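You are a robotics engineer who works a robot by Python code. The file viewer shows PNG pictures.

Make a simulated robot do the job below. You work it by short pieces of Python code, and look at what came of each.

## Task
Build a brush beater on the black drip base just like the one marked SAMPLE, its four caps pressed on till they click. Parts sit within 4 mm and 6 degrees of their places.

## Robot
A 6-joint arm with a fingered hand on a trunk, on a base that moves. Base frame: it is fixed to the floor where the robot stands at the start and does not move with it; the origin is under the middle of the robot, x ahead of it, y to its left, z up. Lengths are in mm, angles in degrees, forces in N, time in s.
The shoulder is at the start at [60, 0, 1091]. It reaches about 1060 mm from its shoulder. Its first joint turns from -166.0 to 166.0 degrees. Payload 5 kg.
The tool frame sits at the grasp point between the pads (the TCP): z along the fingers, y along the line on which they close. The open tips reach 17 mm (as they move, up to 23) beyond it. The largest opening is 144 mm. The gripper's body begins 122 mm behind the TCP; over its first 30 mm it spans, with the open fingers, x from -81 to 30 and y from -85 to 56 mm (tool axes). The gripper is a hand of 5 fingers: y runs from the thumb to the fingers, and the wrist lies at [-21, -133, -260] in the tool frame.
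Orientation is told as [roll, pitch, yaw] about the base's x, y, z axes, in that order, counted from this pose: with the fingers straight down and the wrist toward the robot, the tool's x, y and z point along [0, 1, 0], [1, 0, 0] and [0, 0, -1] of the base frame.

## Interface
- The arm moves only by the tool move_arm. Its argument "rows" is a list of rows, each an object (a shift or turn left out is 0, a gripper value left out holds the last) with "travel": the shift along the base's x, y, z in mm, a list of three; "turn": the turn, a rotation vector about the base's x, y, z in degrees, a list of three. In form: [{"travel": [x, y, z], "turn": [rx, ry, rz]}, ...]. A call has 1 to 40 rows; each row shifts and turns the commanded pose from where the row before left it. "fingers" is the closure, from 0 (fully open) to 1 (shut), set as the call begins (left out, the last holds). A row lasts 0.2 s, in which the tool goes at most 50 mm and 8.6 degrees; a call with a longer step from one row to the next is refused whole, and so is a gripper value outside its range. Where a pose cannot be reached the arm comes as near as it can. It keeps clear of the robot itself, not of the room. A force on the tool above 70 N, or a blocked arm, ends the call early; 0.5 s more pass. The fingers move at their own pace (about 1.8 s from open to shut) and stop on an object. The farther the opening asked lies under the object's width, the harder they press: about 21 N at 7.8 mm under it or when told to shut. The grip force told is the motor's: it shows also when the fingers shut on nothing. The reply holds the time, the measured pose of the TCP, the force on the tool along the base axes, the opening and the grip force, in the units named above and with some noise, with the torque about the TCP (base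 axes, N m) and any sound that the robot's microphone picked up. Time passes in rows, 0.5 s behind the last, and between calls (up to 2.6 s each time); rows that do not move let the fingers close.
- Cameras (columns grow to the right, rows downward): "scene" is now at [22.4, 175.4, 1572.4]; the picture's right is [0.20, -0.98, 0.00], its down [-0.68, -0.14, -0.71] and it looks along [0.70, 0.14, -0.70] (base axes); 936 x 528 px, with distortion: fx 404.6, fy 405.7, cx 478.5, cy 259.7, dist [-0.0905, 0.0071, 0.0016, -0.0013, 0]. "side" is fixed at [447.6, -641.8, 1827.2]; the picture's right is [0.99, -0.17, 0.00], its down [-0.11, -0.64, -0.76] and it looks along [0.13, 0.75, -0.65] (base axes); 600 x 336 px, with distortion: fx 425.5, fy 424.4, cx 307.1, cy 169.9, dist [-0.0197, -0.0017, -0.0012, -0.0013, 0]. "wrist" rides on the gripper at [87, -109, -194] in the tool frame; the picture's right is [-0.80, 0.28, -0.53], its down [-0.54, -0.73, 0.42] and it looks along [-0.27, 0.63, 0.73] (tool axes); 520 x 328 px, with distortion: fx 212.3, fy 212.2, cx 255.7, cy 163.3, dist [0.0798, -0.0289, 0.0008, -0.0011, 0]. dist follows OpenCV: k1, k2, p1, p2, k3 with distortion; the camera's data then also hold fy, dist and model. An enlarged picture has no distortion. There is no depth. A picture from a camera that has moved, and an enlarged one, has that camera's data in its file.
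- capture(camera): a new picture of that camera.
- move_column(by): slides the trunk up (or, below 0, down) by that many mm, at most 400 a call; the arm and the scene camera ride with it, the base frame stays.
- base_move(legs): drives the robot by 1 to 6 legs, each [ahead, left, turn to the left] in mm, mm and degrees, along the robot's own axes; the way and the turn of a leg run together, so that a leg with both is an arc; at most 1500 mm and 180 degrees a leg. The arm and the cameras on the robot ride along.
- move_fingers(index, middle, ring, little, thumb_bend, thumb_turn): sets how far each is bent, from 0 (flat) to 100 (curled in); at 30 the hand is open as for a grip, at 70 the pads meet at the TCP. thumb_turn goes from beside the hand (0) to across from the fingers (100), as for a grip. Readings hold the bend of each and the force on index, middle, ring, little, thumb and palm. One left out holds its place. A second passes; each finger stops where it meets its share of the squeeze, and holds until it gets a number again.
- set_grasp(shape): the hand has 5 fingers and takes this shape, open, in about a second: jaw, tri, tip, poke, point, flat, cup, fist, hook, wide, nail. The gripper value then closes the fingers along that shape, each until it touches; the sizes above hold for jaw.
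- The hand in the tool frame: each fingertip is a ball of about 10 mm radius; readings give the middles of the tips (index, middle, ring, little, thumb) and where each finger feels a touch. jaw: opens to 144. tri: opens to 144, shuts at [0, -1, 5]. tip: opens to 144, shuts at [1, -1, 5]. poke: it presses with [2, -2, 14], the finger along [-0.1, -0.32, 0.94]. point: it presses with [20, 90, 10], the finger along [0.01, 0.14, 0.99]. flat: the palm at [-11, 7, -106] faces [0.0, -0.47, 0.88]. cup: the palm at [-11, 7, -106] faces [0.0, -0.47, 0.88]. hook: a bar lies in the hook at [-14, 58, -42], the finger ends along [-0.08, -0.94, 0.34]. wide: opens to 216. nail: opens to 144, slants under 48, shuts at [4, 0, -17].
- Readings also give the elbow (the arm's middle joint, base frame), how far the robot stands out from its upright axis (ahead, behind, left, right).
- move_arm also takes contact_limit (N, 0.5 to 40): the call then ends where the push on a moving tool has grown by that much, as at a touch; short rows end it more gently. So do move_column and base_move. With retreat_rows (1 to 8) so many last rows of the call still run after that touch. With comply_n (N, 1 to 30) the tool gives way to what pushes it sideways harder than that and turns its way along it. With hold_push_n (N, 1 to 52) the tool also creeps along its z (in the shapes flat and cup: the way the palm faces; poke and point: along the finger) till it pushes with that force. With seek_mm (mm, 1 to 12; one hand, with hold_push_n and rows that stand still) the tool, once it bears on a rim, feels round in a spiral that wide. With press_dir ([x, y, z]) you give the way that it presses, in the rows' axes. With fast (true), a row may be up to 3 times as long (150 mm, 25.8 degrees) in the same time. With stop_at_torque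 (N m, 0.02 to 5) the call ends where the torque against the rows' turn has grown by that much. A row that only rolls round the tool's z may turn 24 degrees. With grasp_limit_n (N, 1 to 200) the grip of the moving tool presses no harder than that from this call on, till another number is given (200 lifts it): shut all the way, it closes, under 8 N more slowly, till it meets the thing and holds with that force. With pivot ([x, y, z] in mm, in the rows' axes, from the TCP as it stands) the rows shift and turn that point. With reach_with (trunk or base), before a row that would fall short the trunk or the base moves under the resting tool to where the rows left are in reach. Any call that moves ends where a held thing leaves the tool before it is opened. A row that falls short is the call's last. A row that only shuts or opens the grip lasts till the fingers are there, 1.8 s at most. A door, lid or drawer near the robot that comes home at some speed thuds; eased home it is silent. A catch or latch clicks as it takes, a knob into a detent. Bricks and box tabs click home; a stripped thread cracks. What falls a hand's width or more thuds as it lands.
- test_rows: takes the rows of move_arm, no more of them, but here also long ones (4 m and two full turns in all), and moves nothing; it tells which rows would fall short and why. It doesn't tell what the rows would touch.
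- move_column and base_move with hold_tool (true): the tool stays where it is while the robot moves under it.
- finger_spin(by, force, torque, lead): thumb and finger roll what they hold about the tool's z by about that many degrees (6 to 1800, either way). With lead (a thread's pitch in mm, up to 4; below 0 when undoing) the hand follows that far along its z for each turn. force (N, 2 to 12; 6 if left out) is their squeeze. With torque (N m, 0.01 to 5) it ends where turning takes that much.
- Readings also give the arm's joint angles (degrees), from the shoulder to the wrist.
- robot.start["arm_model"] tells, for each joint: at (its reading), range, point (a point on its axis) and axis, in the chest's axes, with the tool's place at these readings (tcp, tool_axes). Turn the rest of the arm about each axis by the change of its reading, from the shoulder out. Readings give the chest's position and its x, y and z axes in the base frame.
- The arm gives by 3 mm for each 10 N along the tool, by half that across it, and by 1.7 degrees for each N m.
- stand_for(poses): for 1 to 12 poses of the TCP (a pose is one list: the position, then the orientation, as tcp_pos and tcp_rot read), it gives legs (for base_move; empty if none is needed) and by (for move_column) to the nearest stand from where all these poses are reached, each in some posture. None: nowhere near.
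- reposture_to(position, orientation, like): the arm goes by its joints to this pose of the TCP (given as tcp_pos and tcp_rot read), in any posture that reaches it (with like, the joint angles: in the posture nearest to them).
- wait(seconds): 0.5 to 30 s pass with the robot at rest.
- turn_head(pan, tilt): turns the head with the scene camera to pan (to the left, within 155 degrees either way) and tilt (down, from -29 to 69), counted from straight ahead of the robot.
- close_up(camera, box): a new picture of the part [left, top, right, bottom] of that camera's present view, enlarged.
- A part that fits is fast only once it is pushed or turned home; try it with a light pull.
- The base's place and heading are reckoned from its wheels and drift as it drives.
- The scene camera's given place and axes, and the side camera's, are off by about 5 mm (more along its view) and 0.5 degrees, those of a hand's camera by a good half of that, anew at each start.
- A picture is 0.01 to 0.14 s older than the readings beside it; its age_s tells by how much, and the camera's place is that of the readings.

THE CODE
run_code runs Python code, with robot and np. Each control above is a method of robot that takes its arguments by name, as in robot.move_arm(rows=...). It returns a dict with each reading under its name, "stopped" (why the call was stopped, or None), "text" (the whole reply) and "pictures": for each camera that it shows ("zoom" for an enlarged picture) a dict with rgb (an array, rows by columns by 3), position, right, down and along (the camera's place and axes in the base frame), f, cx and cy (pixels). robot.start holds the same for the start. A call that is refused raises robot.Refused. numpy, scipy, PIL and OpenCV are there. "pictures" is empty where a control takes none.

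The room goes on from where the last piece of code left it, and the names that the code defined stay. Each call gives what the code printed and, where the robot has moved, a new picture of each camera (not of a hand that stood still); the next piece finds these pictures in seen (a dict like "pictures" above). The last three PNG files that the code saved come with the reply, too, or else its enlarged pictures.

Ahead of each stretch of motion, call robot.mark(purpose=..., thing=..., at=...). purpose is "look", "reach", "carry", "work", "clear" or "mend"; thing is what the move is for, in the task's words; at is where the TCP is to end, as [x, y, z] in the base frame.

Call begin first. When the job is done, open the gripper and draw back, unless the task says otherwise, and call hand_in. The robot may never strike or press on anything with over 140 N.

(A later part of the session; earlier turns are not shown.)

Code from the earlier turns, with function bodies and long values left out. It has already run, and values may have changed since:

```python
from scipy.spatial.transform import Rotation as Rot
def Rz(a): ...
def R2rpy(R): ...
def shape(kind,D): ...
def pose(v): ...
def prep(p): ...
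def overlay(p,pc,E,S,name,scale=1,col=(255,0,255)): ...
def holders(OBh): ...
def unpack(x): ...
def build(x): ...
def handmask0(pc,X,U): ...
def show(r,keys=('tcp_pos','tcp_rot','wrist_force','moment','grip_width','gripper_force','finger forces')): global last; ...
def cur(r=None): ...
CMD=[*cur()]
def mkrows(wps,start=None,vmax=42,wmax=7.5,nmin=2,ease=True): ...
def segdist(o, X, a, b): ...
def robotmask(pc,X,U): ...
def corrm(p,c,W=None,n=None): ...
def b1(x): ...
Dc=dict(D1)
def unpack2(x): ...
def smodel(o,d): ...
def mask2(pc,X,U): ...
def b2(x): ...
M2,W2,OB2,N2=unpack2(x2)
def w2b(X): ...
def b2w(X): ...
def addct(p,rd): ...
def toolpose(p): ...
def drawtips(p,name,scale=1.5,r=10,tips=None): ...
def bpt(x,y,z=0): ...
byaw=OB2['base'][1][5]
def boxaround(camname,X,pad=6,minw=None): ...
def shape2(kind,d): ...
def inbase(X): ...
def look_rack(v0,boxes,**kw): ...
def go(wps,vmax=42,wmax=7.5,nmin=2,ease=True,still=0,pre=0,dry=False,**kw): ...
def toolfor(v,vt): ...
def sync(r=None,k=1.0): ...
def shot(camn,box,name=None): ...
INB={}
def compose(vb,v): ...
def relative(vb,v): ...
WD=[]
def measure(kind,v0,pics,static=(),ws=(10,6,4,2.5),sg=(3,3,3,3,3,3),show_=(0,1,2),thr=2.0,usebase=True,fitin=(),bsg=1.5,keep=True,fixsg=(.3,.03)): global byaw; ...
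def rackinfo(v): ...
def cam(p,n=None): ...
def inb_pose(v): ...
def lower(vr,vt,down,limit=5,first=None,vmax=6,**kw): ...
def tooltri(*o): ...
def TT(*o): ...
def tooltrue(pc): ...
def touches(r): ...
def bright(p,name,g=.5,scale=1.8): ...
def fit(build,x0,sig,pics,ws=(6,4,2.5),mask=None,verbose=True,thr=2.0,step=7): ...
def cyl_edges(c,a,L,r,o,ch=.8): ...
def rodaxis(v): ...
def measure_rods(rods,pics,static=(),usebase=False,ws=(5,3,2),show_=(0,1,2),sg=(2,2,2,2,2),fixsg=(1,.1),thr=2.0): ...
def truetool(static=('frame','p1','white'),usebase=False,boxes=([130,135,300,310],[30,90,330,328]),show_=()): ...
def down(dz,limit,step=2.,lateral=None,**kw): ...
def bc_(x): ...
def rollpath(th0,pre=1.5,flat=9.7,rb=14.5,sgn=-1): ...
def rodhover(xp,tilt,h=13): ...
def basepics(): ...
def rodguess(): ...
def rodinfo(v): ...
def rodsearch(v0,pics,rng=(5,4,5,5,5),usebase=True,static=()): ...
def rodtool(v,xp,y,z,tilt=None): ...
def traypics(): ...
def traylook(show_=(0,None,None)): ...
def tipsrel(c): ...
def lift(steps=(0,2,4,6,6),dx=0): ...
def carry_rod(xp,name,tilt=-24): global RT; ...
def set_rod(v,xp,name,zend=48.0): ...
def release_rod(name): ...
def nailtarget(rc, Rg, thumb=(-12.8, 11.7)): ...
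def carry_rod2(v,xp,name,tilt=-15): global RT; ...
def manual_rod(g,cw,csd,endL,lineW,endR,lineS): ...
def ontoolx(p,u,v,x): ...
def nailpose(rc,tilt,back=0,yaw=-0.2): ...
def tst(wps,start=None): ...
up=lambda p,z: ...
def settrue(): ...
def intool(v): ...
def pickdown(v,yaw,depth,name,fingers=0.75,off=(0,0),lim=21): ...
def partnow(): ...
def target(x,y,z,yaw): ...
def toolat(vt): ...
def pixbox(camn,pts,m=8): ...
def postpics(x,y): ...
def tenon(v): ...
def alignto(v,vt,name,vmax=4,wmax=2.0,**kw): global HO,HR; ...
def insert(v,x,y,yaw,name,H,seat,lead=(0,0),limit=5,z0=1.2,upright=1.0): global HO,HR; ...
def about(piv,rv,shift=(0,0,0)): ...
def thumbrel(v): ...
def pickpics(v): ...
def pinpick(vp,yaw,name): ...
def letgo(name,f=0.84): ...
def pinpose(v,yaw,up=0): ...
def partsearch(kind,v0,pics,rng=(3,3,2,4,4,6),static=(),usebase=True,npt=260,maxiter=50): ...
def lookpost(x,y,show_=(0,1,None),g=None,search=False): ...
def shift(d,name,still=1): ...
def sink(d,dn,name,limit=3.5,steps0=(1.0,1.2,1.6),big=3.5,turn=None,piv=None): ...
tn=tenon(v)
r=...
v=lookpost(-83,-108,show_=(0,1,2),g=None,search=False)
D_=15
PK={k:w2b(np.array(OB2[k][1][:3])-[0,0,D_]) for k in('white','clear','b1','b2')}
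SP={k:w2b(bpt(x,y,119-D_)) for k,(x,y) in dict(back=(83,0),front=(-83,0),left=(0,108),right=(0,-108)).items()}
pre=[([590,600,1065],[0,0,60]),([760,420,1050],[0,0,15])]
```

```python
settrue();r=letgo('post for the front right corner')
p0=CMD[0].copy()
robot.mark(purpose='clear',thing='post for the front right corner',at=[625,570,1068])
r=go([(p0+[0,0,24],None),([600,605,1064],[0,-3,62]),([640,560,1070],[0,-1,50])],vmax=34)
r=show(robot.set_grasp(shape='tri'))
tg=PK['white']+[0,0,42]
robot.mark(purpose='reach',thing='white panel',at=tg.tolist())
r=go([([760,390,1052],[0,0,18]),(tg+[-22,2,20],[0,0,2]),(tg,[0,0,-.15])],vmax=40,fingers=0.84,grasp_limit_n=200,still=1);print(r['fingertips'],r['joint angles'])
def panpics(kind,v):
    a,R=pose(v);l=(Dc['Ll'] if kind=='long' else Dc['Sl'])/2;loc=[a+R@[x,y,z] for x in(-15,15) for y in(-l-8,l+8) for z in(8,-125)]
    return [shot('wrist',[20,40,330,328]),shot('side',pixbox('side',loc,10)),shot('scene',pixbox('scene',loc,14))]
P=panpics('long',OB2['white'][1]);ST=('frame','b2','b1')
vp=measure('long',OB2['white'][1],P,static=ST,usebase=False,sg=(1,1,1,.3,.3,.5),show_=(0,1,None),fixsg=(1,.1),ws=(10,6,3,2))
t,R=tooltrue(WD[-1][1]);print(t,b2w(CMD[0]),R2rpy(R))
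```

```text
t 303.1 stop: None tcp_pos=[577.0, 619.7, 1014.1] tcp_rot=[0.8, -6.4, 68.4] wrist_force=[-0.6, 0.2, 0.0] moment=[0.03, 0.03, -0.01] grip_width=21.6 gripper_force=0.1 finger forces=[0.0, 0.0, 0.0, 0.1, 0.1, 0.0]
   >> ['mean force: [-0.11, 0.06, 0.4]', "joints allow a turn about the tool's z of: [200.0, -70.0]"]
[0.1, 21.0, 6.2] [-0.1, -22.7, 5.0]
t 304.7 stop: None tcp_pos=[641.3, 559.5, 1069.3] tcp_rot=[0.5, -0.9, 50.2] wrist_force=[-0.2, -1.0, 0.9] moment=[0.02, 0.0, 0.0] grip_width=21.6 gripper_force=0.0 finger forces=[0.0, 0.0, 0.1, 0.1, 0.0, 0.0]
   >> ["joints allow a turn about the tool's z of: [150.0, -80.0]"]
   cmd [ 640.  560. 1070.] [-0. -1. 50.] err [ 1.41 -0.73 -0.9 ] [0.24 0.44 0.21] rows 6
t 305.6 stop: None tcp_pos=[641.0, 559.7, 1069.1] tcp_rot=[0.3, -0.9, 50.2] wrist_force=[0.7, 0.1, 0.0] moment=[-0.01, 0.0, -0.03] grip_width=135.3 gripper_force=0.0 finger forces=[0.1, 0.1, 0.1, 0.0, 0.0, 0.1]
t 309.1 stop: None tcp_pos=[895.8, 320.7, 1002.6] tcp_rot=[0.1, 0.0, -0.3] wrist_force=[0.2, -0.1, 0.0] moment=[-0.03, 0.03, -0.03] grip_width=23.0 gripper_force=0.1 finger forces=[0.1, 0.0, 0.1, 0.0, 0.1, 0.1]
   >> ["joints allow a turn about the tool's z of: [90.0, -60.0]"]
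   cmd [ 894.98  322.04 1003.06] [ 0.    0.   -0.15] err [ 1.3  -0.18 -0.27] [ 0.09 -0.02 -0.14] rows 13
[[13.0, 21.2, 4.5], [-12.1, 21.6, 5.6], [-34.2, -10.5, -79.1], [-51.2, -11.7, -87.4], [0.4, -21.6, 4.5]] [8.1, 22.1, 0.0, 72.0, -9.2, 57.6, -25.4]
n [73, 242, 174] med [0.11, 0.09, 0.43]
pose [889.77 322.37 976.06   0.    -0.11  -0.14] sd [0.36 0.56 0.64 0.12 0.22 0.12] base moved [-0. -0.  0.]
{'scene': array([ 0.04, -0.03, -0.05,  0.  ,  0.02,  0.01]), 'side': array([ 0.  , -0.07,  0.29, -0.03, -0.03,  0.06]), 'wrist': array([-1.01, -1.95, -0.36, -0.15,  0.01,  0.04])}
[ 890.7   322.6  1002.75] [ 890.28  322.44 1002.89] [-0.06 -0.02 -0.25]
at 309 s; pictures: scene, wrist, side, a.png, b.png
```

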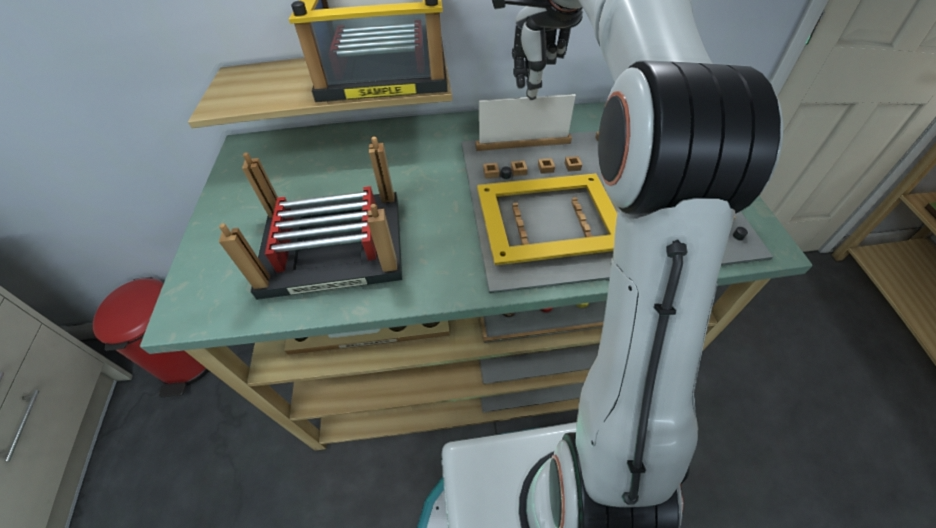

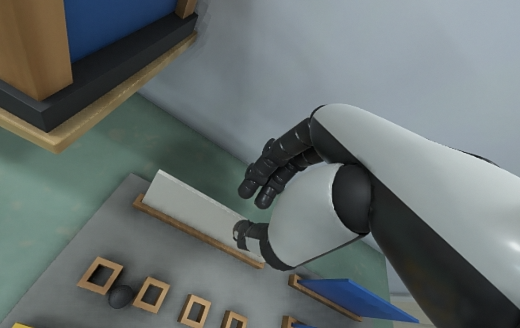

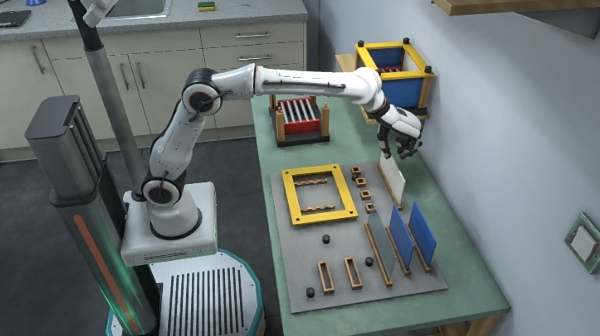

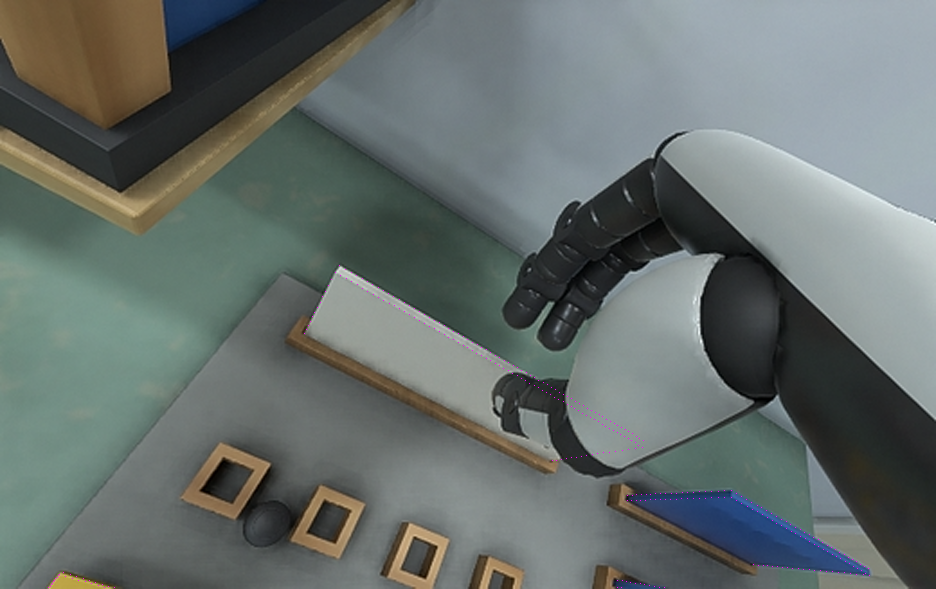

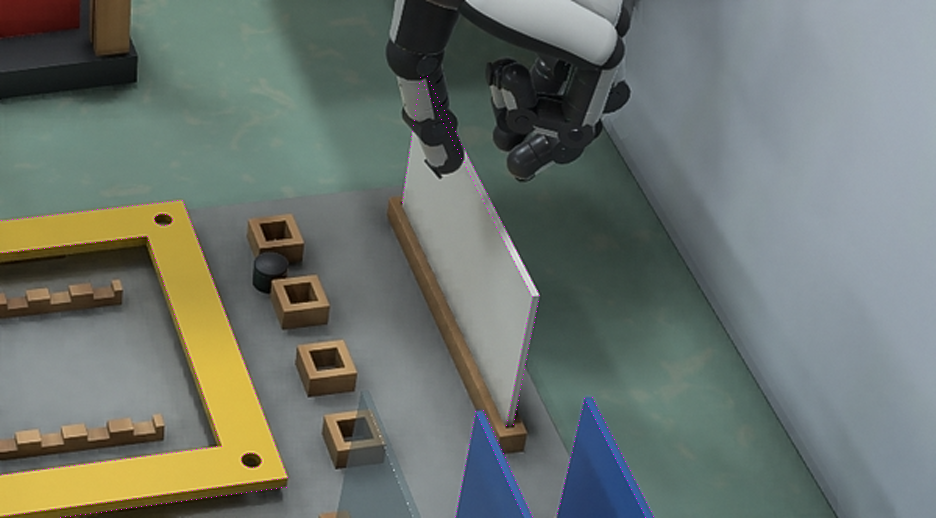

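```python
def panpick(kind,vp,name,ST,lim=16):
    r=pickdown(vp,vp[5],15,name,fingers=0.84,lim=lim)
    tc=touches(r)
    if r['stopped'] or not tc or tc[4] is None: return None
    robot.mark(purpose='carry',thing=name,at=(CMD[0]+[0,0,28]).tolist())
    r=lift((2,4,6,8,8))
    g=vp+[0,0,28,0,0,0];P=panpics(kind,g)
    g=partsearch(kind,g,P,rng=(4,3,3,2,4,3),static=ST,usebase=False)
    vq=measure(kind,g,P,static=ST,usebase=False,sg=(2,2,2,2,2,2),show_=(0,1,2),fixsg=(1,.1),ws=(8,5,3,2))
    o,Ro=intool(vq);print(o,Rot.from_matrix(Ro).as_euler('xyz',degrees=True));return vq
vq=panpick('long',vp,'white panel',ST)
```

```text
t 311.3 stop: None tcp_pos=[895.4, 321.6, 961.5] tcp_rot=[0.1, 0.0, -0.2] wrist_force=[0.3, -0.2, 0.7] moment=[0.02, 0.01, -0.02] grip_width=23.0 gripper_force=0.0 finger forces=[0.1, 0.1, 0.0, 0.1, 0.1, 0.1]
   >> ["joints allow a turn about the tool's z of: [90.0, -70.0]"]
   cmd [894.86 321.92 961.15] [ 0.    0.   -0.14] err [-0.   -0.28  0.2 ] [ 0.13  0.03 -0.05] rows 8
[[13.0, 21.2, 4.5], [-12.1, 21.6, 5.6], [-34.2, -10.5, -79.1], [-51.2, -11.7, -87.4], [0.4, -21.6, 4.5]]
t 313.0 stop: None tcp_pos=[895.5, 321.6, 961.3] tcp_rot=[0.1, 0.0, -0.2] wrist_force=[0.8, -0.1, -0.4] moment=[0.0, -0.03, 0.02] grip_width=1.3 gripper_force=15.8 finger forces=[6.9, 6.7, 0.0, 0.0, 13.3, 0.1]
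   >> ['mean force: [0.1, 0.09, 0.1]', 'touch: [[11.7, 1.5, 6.2], [-13.6, 0.6, 5.5], -, -, [0.0, -3.4, 2.9]]', "joints allow a turn about the tool's z of: [90.0, -70.0]"]
[[12.4, 9.5, 5.6], [-13.2, 8.5, 5.0], [-35.3, -9.6, -87.2], [-51.3, -10.1, -95.6], [0.2, -11.8, 3.1]]
t 314.4 stop: None tcp_pos=[896.1, 320.7, 990.1] tcp_rot=[0.0, 0.0, -0.2] wrist_force=[-0.5, 0.0, -0.5] moment=[0.02, 0.01, -0.03] grip_width=0.9 gripper_force=15.9 finger forces=[6.9, 6.4, 0.1, 0.0, 13.2, 0.0]
   >> ['touch: [[12.3, 0.6, 5.5], [-13.2, 1.4, 4.9], -, -, [0.4, -2.6, 4.2]]', "joints allow a turn about the tool's z of: [90.0, -60.0]"]
[[12.4, 9.5, 5.6], [-13.2, 8.5, 5.0], [-36.4, -7.2, -93.8], [-51.7, -8.8, -100.4], [0.2, -11.8, 3.1]]
search [ 888.92  321.97 1005.32   -0.91    2.97   -0.87] -707.1 739
n [90, 211, 216] med [0.06, 0.09, 0.35]
pose [ 888.61  322.25 1005.89   -0.7     2.74   -0.86] sd [0.5  0.67 0.8  0.13 0.13 0.12] base moved [-0. -0. -0.]
{'scene': array([ 0.05, -0.02,  0.23,  0.02, -0.01,  0.  ]), 'side': array([-0.01, -0.05,  0.23, -0.02, -0.02,  0.05]), 'wrist': array([-0.53, -0.71,  0.77, -0.05,  0.01, -0.02])}
[ -0.11  -0.92 -16.52] [179.34  -2.78  90.61]
at 314 s; pictures: scene, wrist, side, a.png, b.png, c.png
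```

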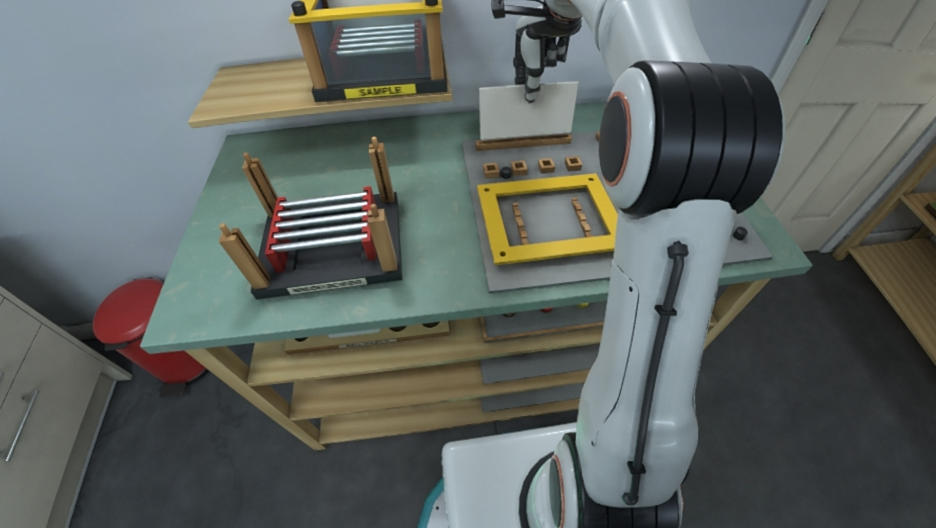

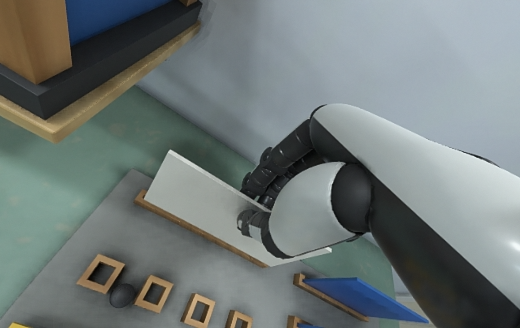

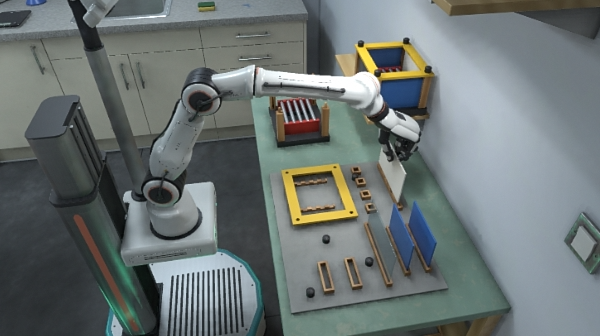

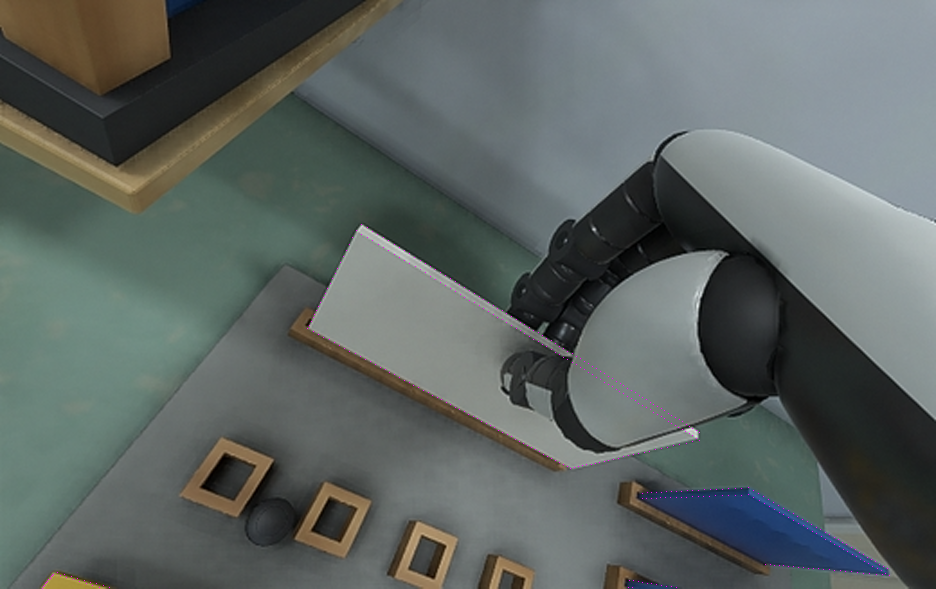

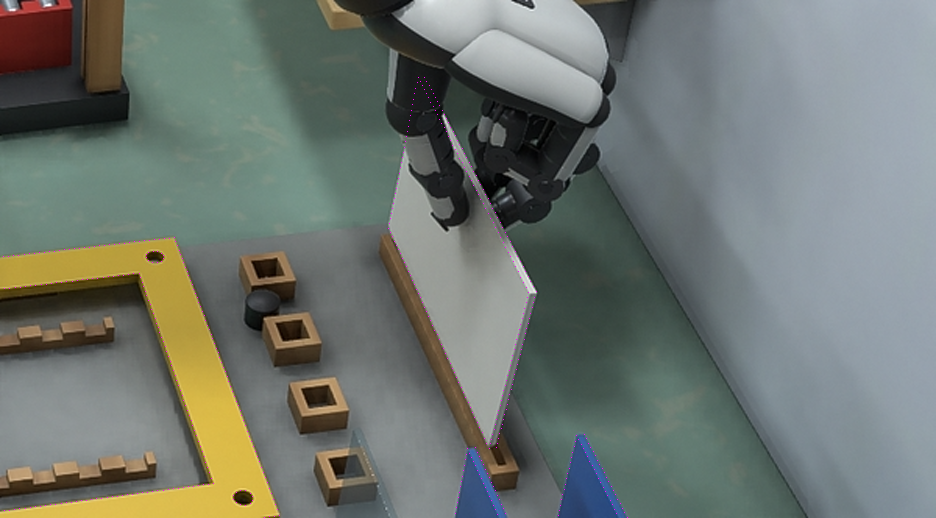

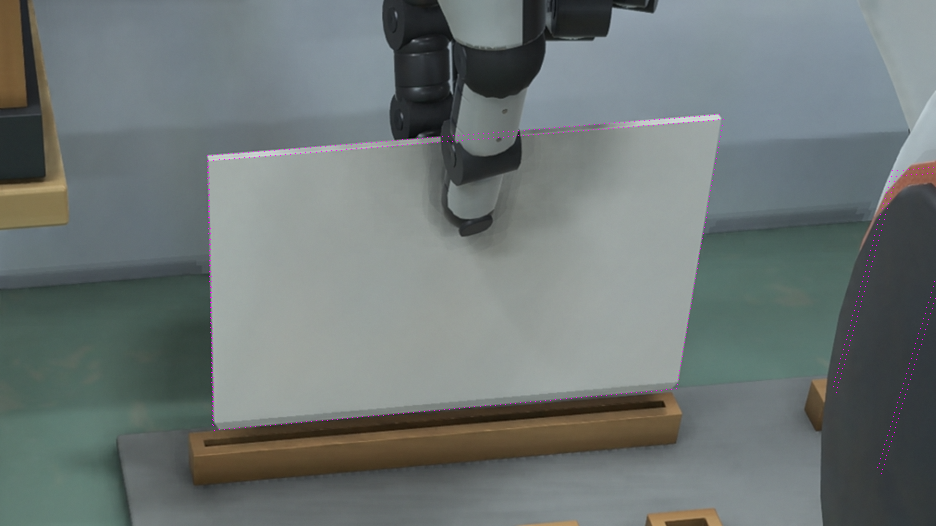

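```python
def pin_edges(v,campos,r=5.0):
    t,R=pose(v);a=R[:,2];d=t-campos;n=np.cross(a,d);n/=np.linalg.norm(n)
    return np.array([[t+s*r*n+2*a,t+s*r*n+19*a] for s in(-1,1)])
def multi(kind,v0,posts,pics,sg=(2,2,2,2,2,2),ws=(8,5,3,2),show_=(0,1,2),psg=(.3,.3,.3,1.,1.,1.)):
    """fit the held part and the named posts (about their feet) against the base"""
    cs=sorted({p['cam'] for p in pics});oth={k:(u[0],inb_pose(u[1])) for k,u in INB.items() if k not in posts};oth['base']=OB2['base']
    Es,Ss=smodel(oth,Dc);e,s=shape2(kind,Dc) if kind else (np.zeros((0,2,3)),np.zeros((0,2,3)));ep,sp=shape('post',Dc);n=len(posts)
    def pv(k,d):
        u=np.array(INB[k][1],float);Rl=Rot.from_rotvec(np.radians(d[3:6]))*Rot.from_euler('xyz',u[3:],degrees=True)
        foot=u[:3]-Rot.from_euler('xyz',u[3:],degrees=True).apply([0,0,120])+d[:3]
        return np.r_[foot+Rl.apply([0,0,120]),Rl.as_euler('xyz',degrees=True)]
    def b(x):
        t,R=pose(x[:6]);E=[Es,e@R.T+t];S=Ss+[(t,R,s)];V=[]
        for i,k in enumerate(posts):
            w=inb_pose(pv(k,x[6+6*i:12+6*i]));tp,Rp=pose(w);E.append(ep@Rp.T+tp);S.append((tp,Rp,sp[:2]));V.append(w)
        cams=[cam(p,x[6+6*n+6*cs.index(p['cam']):][:6]) for p in pics];E=np.concatenate(E)
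        return [np.concatenate([E]+[pin_edges(w,np.array(c['position'])) for w in V]) for c in cams],S,cams
    csg=sum([([2]*3+[.2]*3) if c=='wrist' else ([1.5]*3+[.1]*3) for c in cs],[])
    x,sd=fit(b,np.r_[v0,np.zeros(6*n+6*len(cs))],np.r_[sg,list(psg)*n,csg],pics,ws=ws,mask=robotmask)
    E,S,cams=b(x)
    if 'wrist' in cs:
        j=[p['cam'] for p in pics].index('wrist');WD.append((pics[j],cams[j]))
    for j,nm in zip(show_,'abc'):
        if j is not None: overlay(pics[j],cams[j],E[j],S,nm+'.png',936/pics[j]['rgb'].shape[1])
    out={k:pv(k,x[6+6*i:12+6*i]) for i,k in enumerate(posts)}
    print('part',relative(OB2['base'][1],x[:6]),'sd',sd[:6]);[print(k,u) for k,u in out.items()];print({c:x[6+6*n+6*i:][:6] for i,c in enumerate(cs)})
    return x[:6],out
def corners(kind,v):
    t,R=pose(v);l=(Dc['Ll'] if kind=='long' else Dc['Sl'])/2
    return np.array([inbase(t+R@[0,s*l,-119]) for s in(1,-1)])
def boxpics(posts,ztop=270):
    P=[]
    for camn in('wrist','side','scene'):
        for k in posts:
            x,y=INB[k][1][:2];loc=[bpt(x+a,y+b,z) for a in(-22,22) for b in(-22,22) for z in(95,165)]
            bx_=pixbox(camn,loc,6)
            if bx_[2]-bx_[0]>8 and bx_[3]-bx_[1]>8: P.append(shot(camn,bx_))
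    allp=[bpt(a,b,z) for a in(-100,100) for b in(-125,125) for z in(-24,142)]+[bpt(*INB[k][1][:2],ztop) for k in posts]
    return P+[shot('wrist',[20,40,400,328]),shot('side',pixbox('side',allp,5)),shot('scene',pixbox('scene',allp,5))]
def lookpan(kind,posts,g=None,search=False,show_=(0,2,3),ws=(8,5,3,2)):
    P=boxpics(posts);g=partnow() if g is None else g;print([p['cam'] for p in P])
    if search: g=partsearch(kind,g,P,rng=(4,3,3,2,3,2),npt=200,maxiter=40)
    v,pp=multi(kind,g,posts,P,show_=show_,ws=ws);print('corners',corners(kind,v));o,Ro=intool(v);print('in tool',o,Rot.from_matrix(Ro).as_euler('xyz',degrees=True))
    return v,pp,P
HO,HR=intool(vq);settrue();del OB2['white']
vt=target(83,0,267,0);tg,Rg=toolat(vt);p0=CMD[0].copy();print(tg,R2rpy(Rg))
robot.mark(purpose='carry',thing='white panel',at=tg.tolist())
wp=[(p0+[-40,0,18],None),([765,345,1085],[0,-1,1]),([742,470,1150],Rg),(tg+[0,-50,22],Rg),(tg+[0,-3,9],Rg),(tg,Rg)]
r=go(wp,vmax=38,still=2);print(r['fingertips'],r['joint angles'])
v,pp,P=lookpan('long',['BL','BR'],search=True)
```

```text
[ 739.89  734.47 1125.81] [ 0.63 -2.78  2.  ]
t 319.5 stop: None tcp_pos=[740.9, 734.5, 1126.8] tcp_rot=[0.5, -2.9, 2.2] wrist_force=[0.5, -0.2, -1.9] moment=[-0.03, -0.02, -0.01] grip_width=0.9 gripper_force=15.8 finger forces=[6.6, 6.7, 0.0, 0.0, 13.3, 0.1]
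   >> ['mean force: [0.3, 0.19, -1.31]', 'touch: [[11.7, 0.9, 4.6], [-13.3, 0.6, 5.7], -, -, [-1.3, -3.0, 3.9]]', "joints allow a turn about the tool's z of: [50.0, -90.0]"]
   cmd [ 739.89  734.47 1125.81] [ 0.63 -2.78  2.  ] err [ 0.58 -0.16  0.61] [-0.15 -0.07  0.12] rows 20
[[12.4, 9.5, 5.6], [-13.2, 8.5, 5.0], [-34.7, -6.0, -92.8], [-51.3, -8.1, -101.7], [-0.8, -11.8, 3.5]] [-38.1, 13.8, 0.0, 67.0, -46.4, 79.1, 17.1]
['wrist', 'wrist', 'side', 'side', 'scene', 'scene', 'wrist', 'side', 'scene']
search [ 735.13  734.07 1142.14   -0.27    0.55    2.08] -731.0 858
n [235, 280, 246, 456, 352, 23, 272, 447, 630] med [0.21, 0.16, 0.26, 0.2, 0.16, 0.12, 0.57, 0.3, 0.27]
part [ 84.69  -0.4  267.01  -0.18   0.47   0.85] sd [0.24 0.21 0.15 0.05 0.06 0.04]
BL [ 82.49 108.08 120.35   0.09  -0.06 -89.84]
BR [  82.75 -108.1   119.78    0.06    0.01  179.37]
{'scene': array([-0.97,  0.13,  0.81, -0.12, -0.06,  0.06]), 'side': array([ 1.75,  0.84, -0.77,  0.01, -0.01,  0.07]), 'wrist': array([ 0.9 , -0.52, -1.06, -0.09, -0.13,  0.08])}
corners [[  82.2   101.44  147.69]
 [  85.23 -103.    148.33]]
in tool [ -1.03  -0.73 -16.93] [179.46  -3.4   89.87]
at 320 s; pictures: scene, wrist, side, a.png, b.png, c.png
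```

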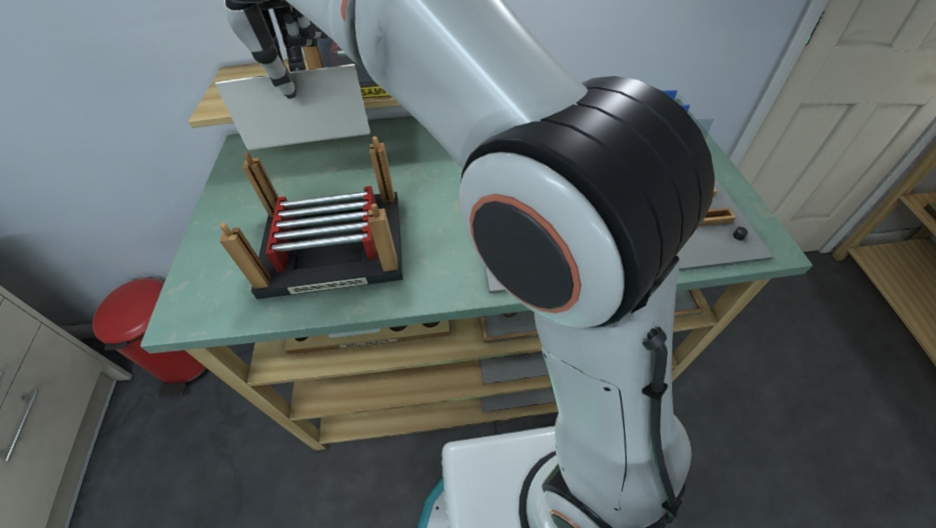

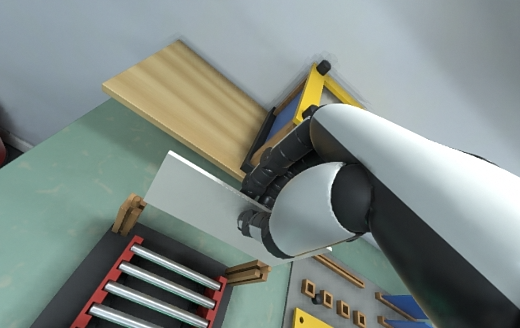

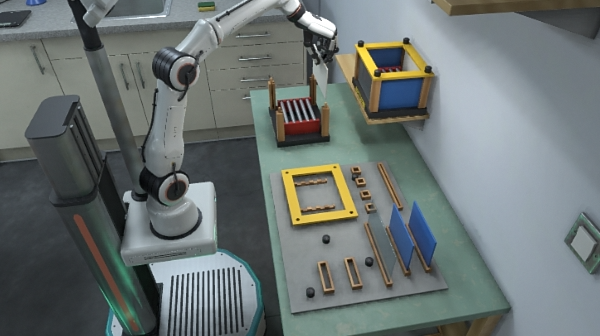

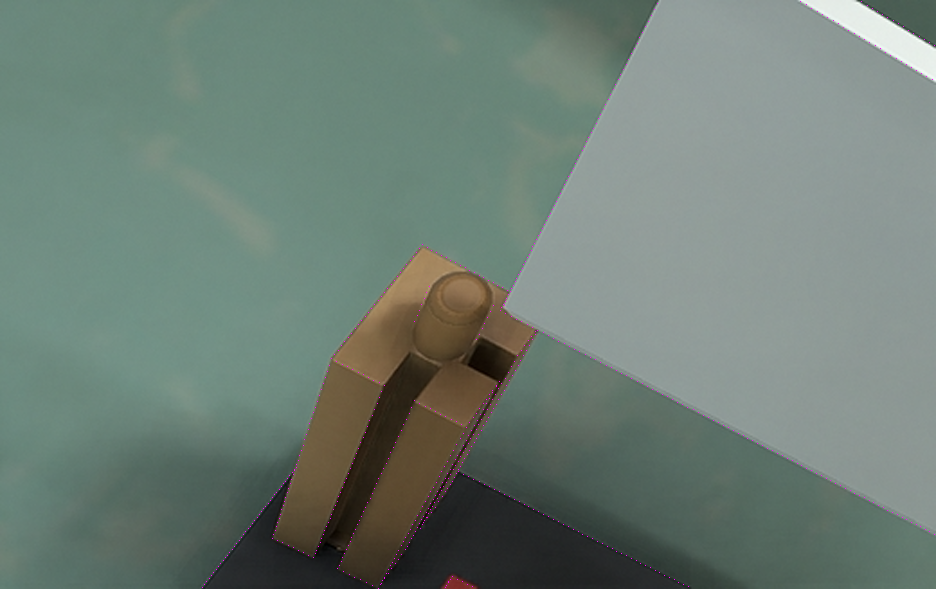

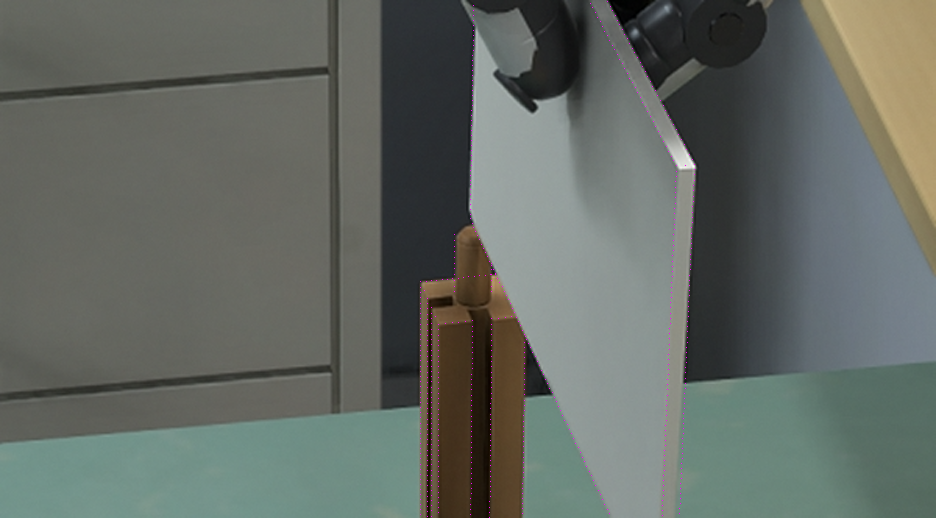

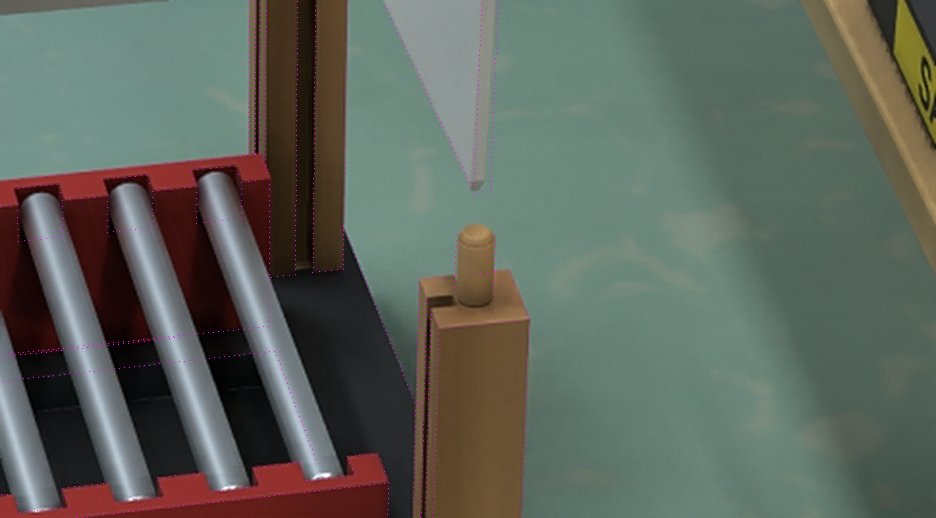

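```python
def gline(pp,posts,z):
    """pose (world) of a panel whose top is at height z on the line between two posts' tops"""
    a,b=[np.array(pp[k][:3]) for k in posts];m=(a+b)/2;d=a-b;yaw=np.degrees(np.arctan2(d[1],d[0]))-90
    return np.r_[bpt(m[0],m[1],z),0,0,byaw+yaw]
def panalign(v,pp,posts,name,z=241.8):
    global HO,HR
    HO,HR=intool(v);settrue();zz=relative(OB2['base'][1],v)[2]
    w1=toolat(gline(pp,posts,zz-3));w2=toolat(gline(pp,posts,z))
    robot.mark(purpose='carry',thing=name,at=w2[0].tolist())
    r=go([w1,w2],vmax=4.5,wmax=1,ease=False,still=1,contact_limit=3);print(r['fingertips'][0],r['fingertips'][4]);return r
r=panalign(v,pp,['BL','BR'],'white panel')
v,pp,P=lookpan('long',['BL','BR'],ws=(12,8,5,3,2))
```

```text
t 321.1 stop: None tcp_pos=[737.3, 734.0, 1101.4] tcp_rot=[0.6, -3.3, 1.1] wrist_force=[1.1, -0.3, -0.6] moment=[0.01, 0.02, 0.02] grip_width=0.9 gripper_force=16.0 finger forces=[6.6, 6.7, 0.0, 0.0, 13.3, 0.1]
   >> ['touch: [[12.4, 1.1, 4.6], [-13.6, 0.7, 5.8], -, -, [0.1, -2.7, 3.0]]', "joints allow a turn about the tool's z of: [60.0, -100.0]"]
   cmd [ 739.5   735.34 1100.21] [ 0.55 -3.4   1.32] err [-2.25 -1.35  0.59] [ 0.11  0.13 -0.14] rows 7
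[12.4, 9.5, 5.6] [-0.8, -11.8, 3.5]
['wrist', 'wrist', 'side', 'side', 'scene', 'scene', 'wrist', 'side', 'scene']
n [255, 227, 233, 472, 337, 29, 275, 436, 616] med [0.17, 0.14, 0.27, 0.24, 0.16, 0.07, 0.51, 0.29, 0.29]
part [ 82.46  -0.53 241.54   0.02   0.22  -0.1 ] sd [0.22 0.2  0.16 0.05 0.06 0.04]
BL [ 82.48 107.91 120.41   0.12   0.06 -89.86]
BR [  82.84 -107.99  119.93    0.08   -0.02  179.37]
{'scene': array([-1.15, -0.12,  0.59, -0.07, -0.06,  0.03]), 'side': array([ 1.64,  1.01, -0.88,  0.  , -0.02,  0.07]), 'wrist': array([ 2.23, -0.35, -0.3 , -0.12, -0.02,  0.04])}
corners [[  82.19  101.76  122.58]
 [  81.82 -102.71  122.5 ]]
in tool [ -0.99  -0.91 -16.76] [179.43  -3.48  90.02]
at 321 s; pictures: scene, wrist, side, a.png, b.png, c.png
```

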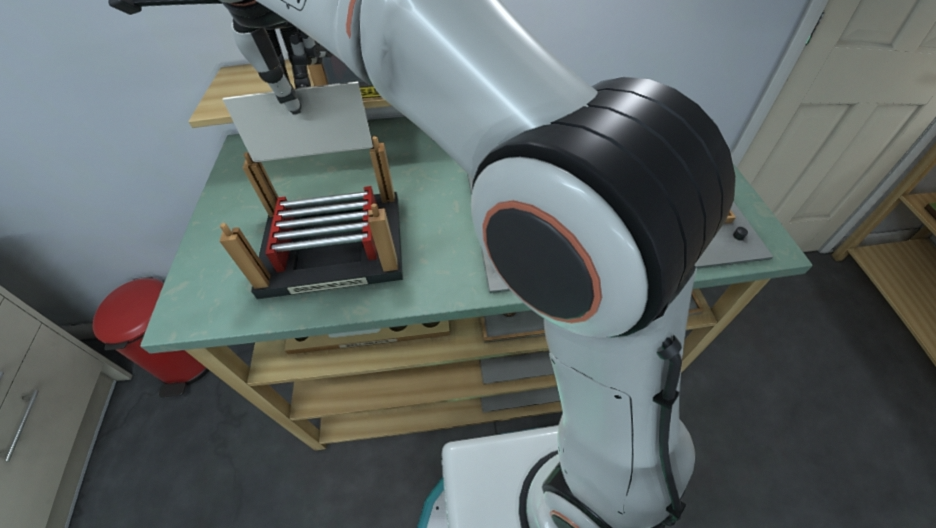

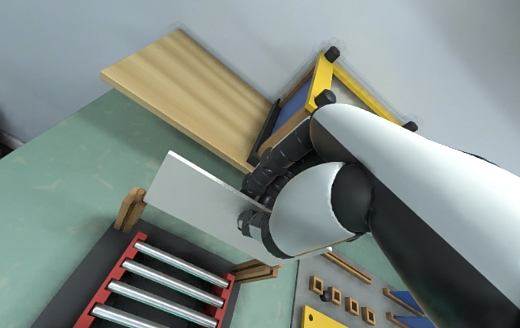

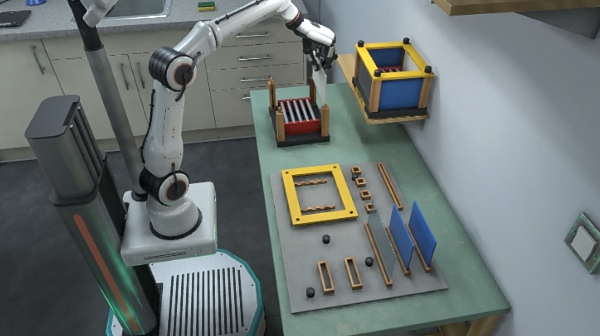

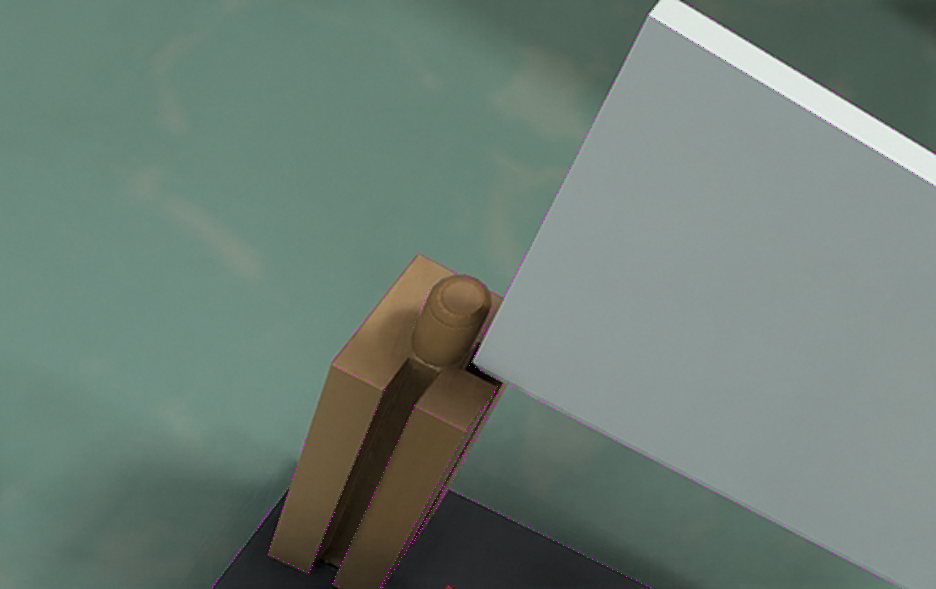

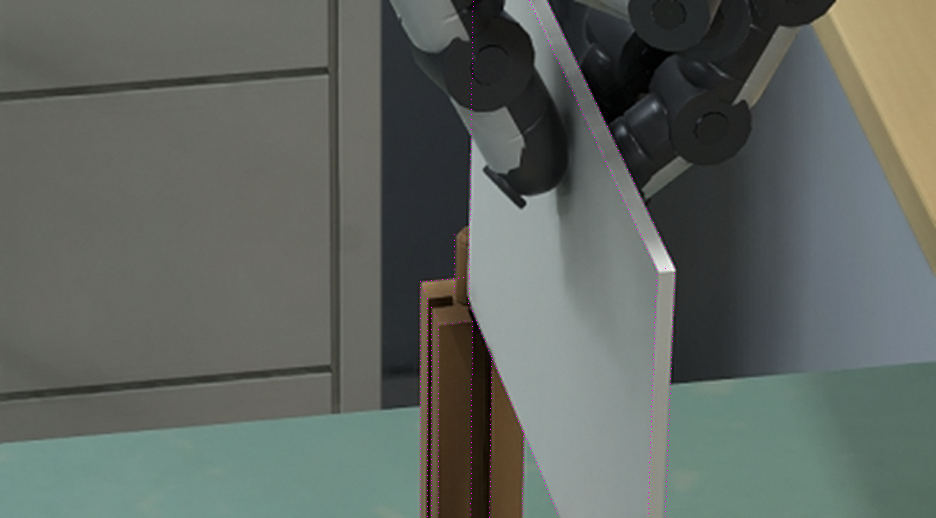

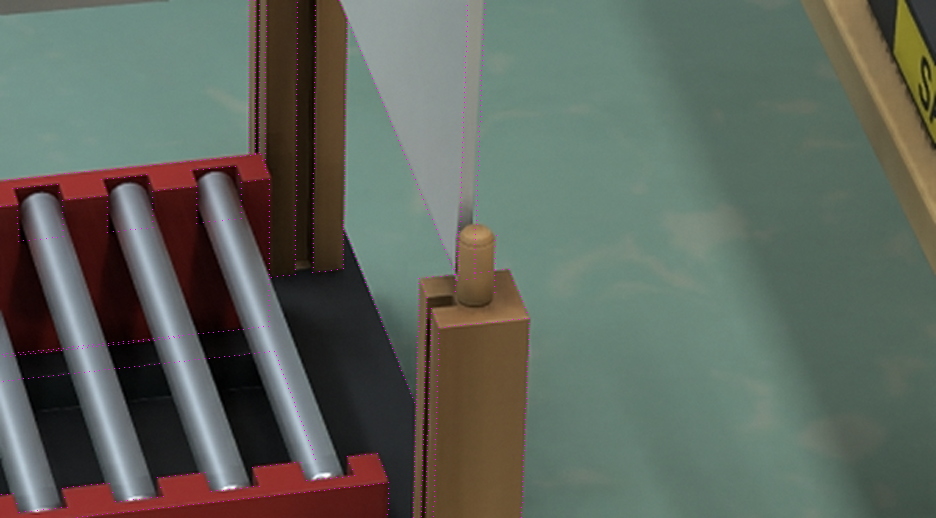

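```python
def pansink(kind,v,pp,posts,name,gain=1.0,limit=4):
    c=corners(kind,v);a,b=[np.array(pp[k][:3]) for k in posts];m=(a+b)/2;cm=c.mean(0)
    yw=np.degrees(np.arctan2(*(a-b)[1::-1])-np.arctan2(*(c[0]-c[1])[1::-1]));yw=(yw+90)%180-90
    d=np.r_[(m-cm)[:2]*gain,0];print('shift',d,'turn',yw)
    return sink(d,cm[2]+.6,name,limit=limit,steps0=(1.0,1.2,1.6,2.2,3,4),big=5,turn=[0,0,yw],piv=bpt(*cm))
r=pansink('long',v,pp,['BL','BR'],'white panel')
v,pp,P=lookpan('long',['BL','BR'],ws=(12,8,5,3,2),show_=(0,7,8))
```

```text
shift [0.66 0.44 0.  ] turn 0.19937946837163167
t 327.5 stop: None tcp_pos=[738.5, 734.8, 980.0] tcp_rot=[0.6, -3.3, 1.8] wrist_force=[-0.5, 0.1, 0.7] moment=[0.02, 0.0, 0.01] grip_width=1.9 gripper_force=16.2 finger forces=[6.9, 7.4, 0.0, 0.0, 14.2, 0.1]
   >> ['touch: [[12.4, 0.7, 5.0], [-13.2, 1.1, 4.0], -, -, [-0.8, -3.3, 3.9]]', "joints allow a turn about the tool's z of: [80.0, -130.0]"]
sank 120.9295731420599 of 123.13881487310468 [11.6, 8.2, 5.2] [-0.8, -11.8, 3.5]
['wrist', 'wrist', 'side', 'side', 'scene', 'scene', 'wrist', 'side', 'scene']
n [148, 41, 11, 345, 250, 0, 260, 353, 495] med [0.18, 0.1, 0.37, 0.24, 0.18, None, 0.26, 0.31, 0.25]
part [ 83.15  -0.13 119.21   0.13  -0.51   0.46] sd [0.23 2.   0.34 0.22 0.09 0.13]
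BL [ 82.2  107.93 120.38   0.26   0.13 -90.1 ]
BR [  83.07 -108.69  120.24   -0.31   -0.13  179.25]
{'scene': array([-0.42,  0.31,  1.14, -0.07,  0.04, -0.02]), 'side': array([ 1.25,  0.94, -0.62, -0.  , -0.01,  0.05]), 'wrist': array([ 0.38,  0.06,  0.32, -0.1 , -0.06,  0.17])}
corners [[  83.39  102.38    0.45]
 [  85.02 -102.07   -0.02]]
in tool [ -0.96  -0.4  -15.53] [179.57  -2.84  89.99]
at 328 s; pictures: scene, wrist, side, a.png, b.png, c.png
```

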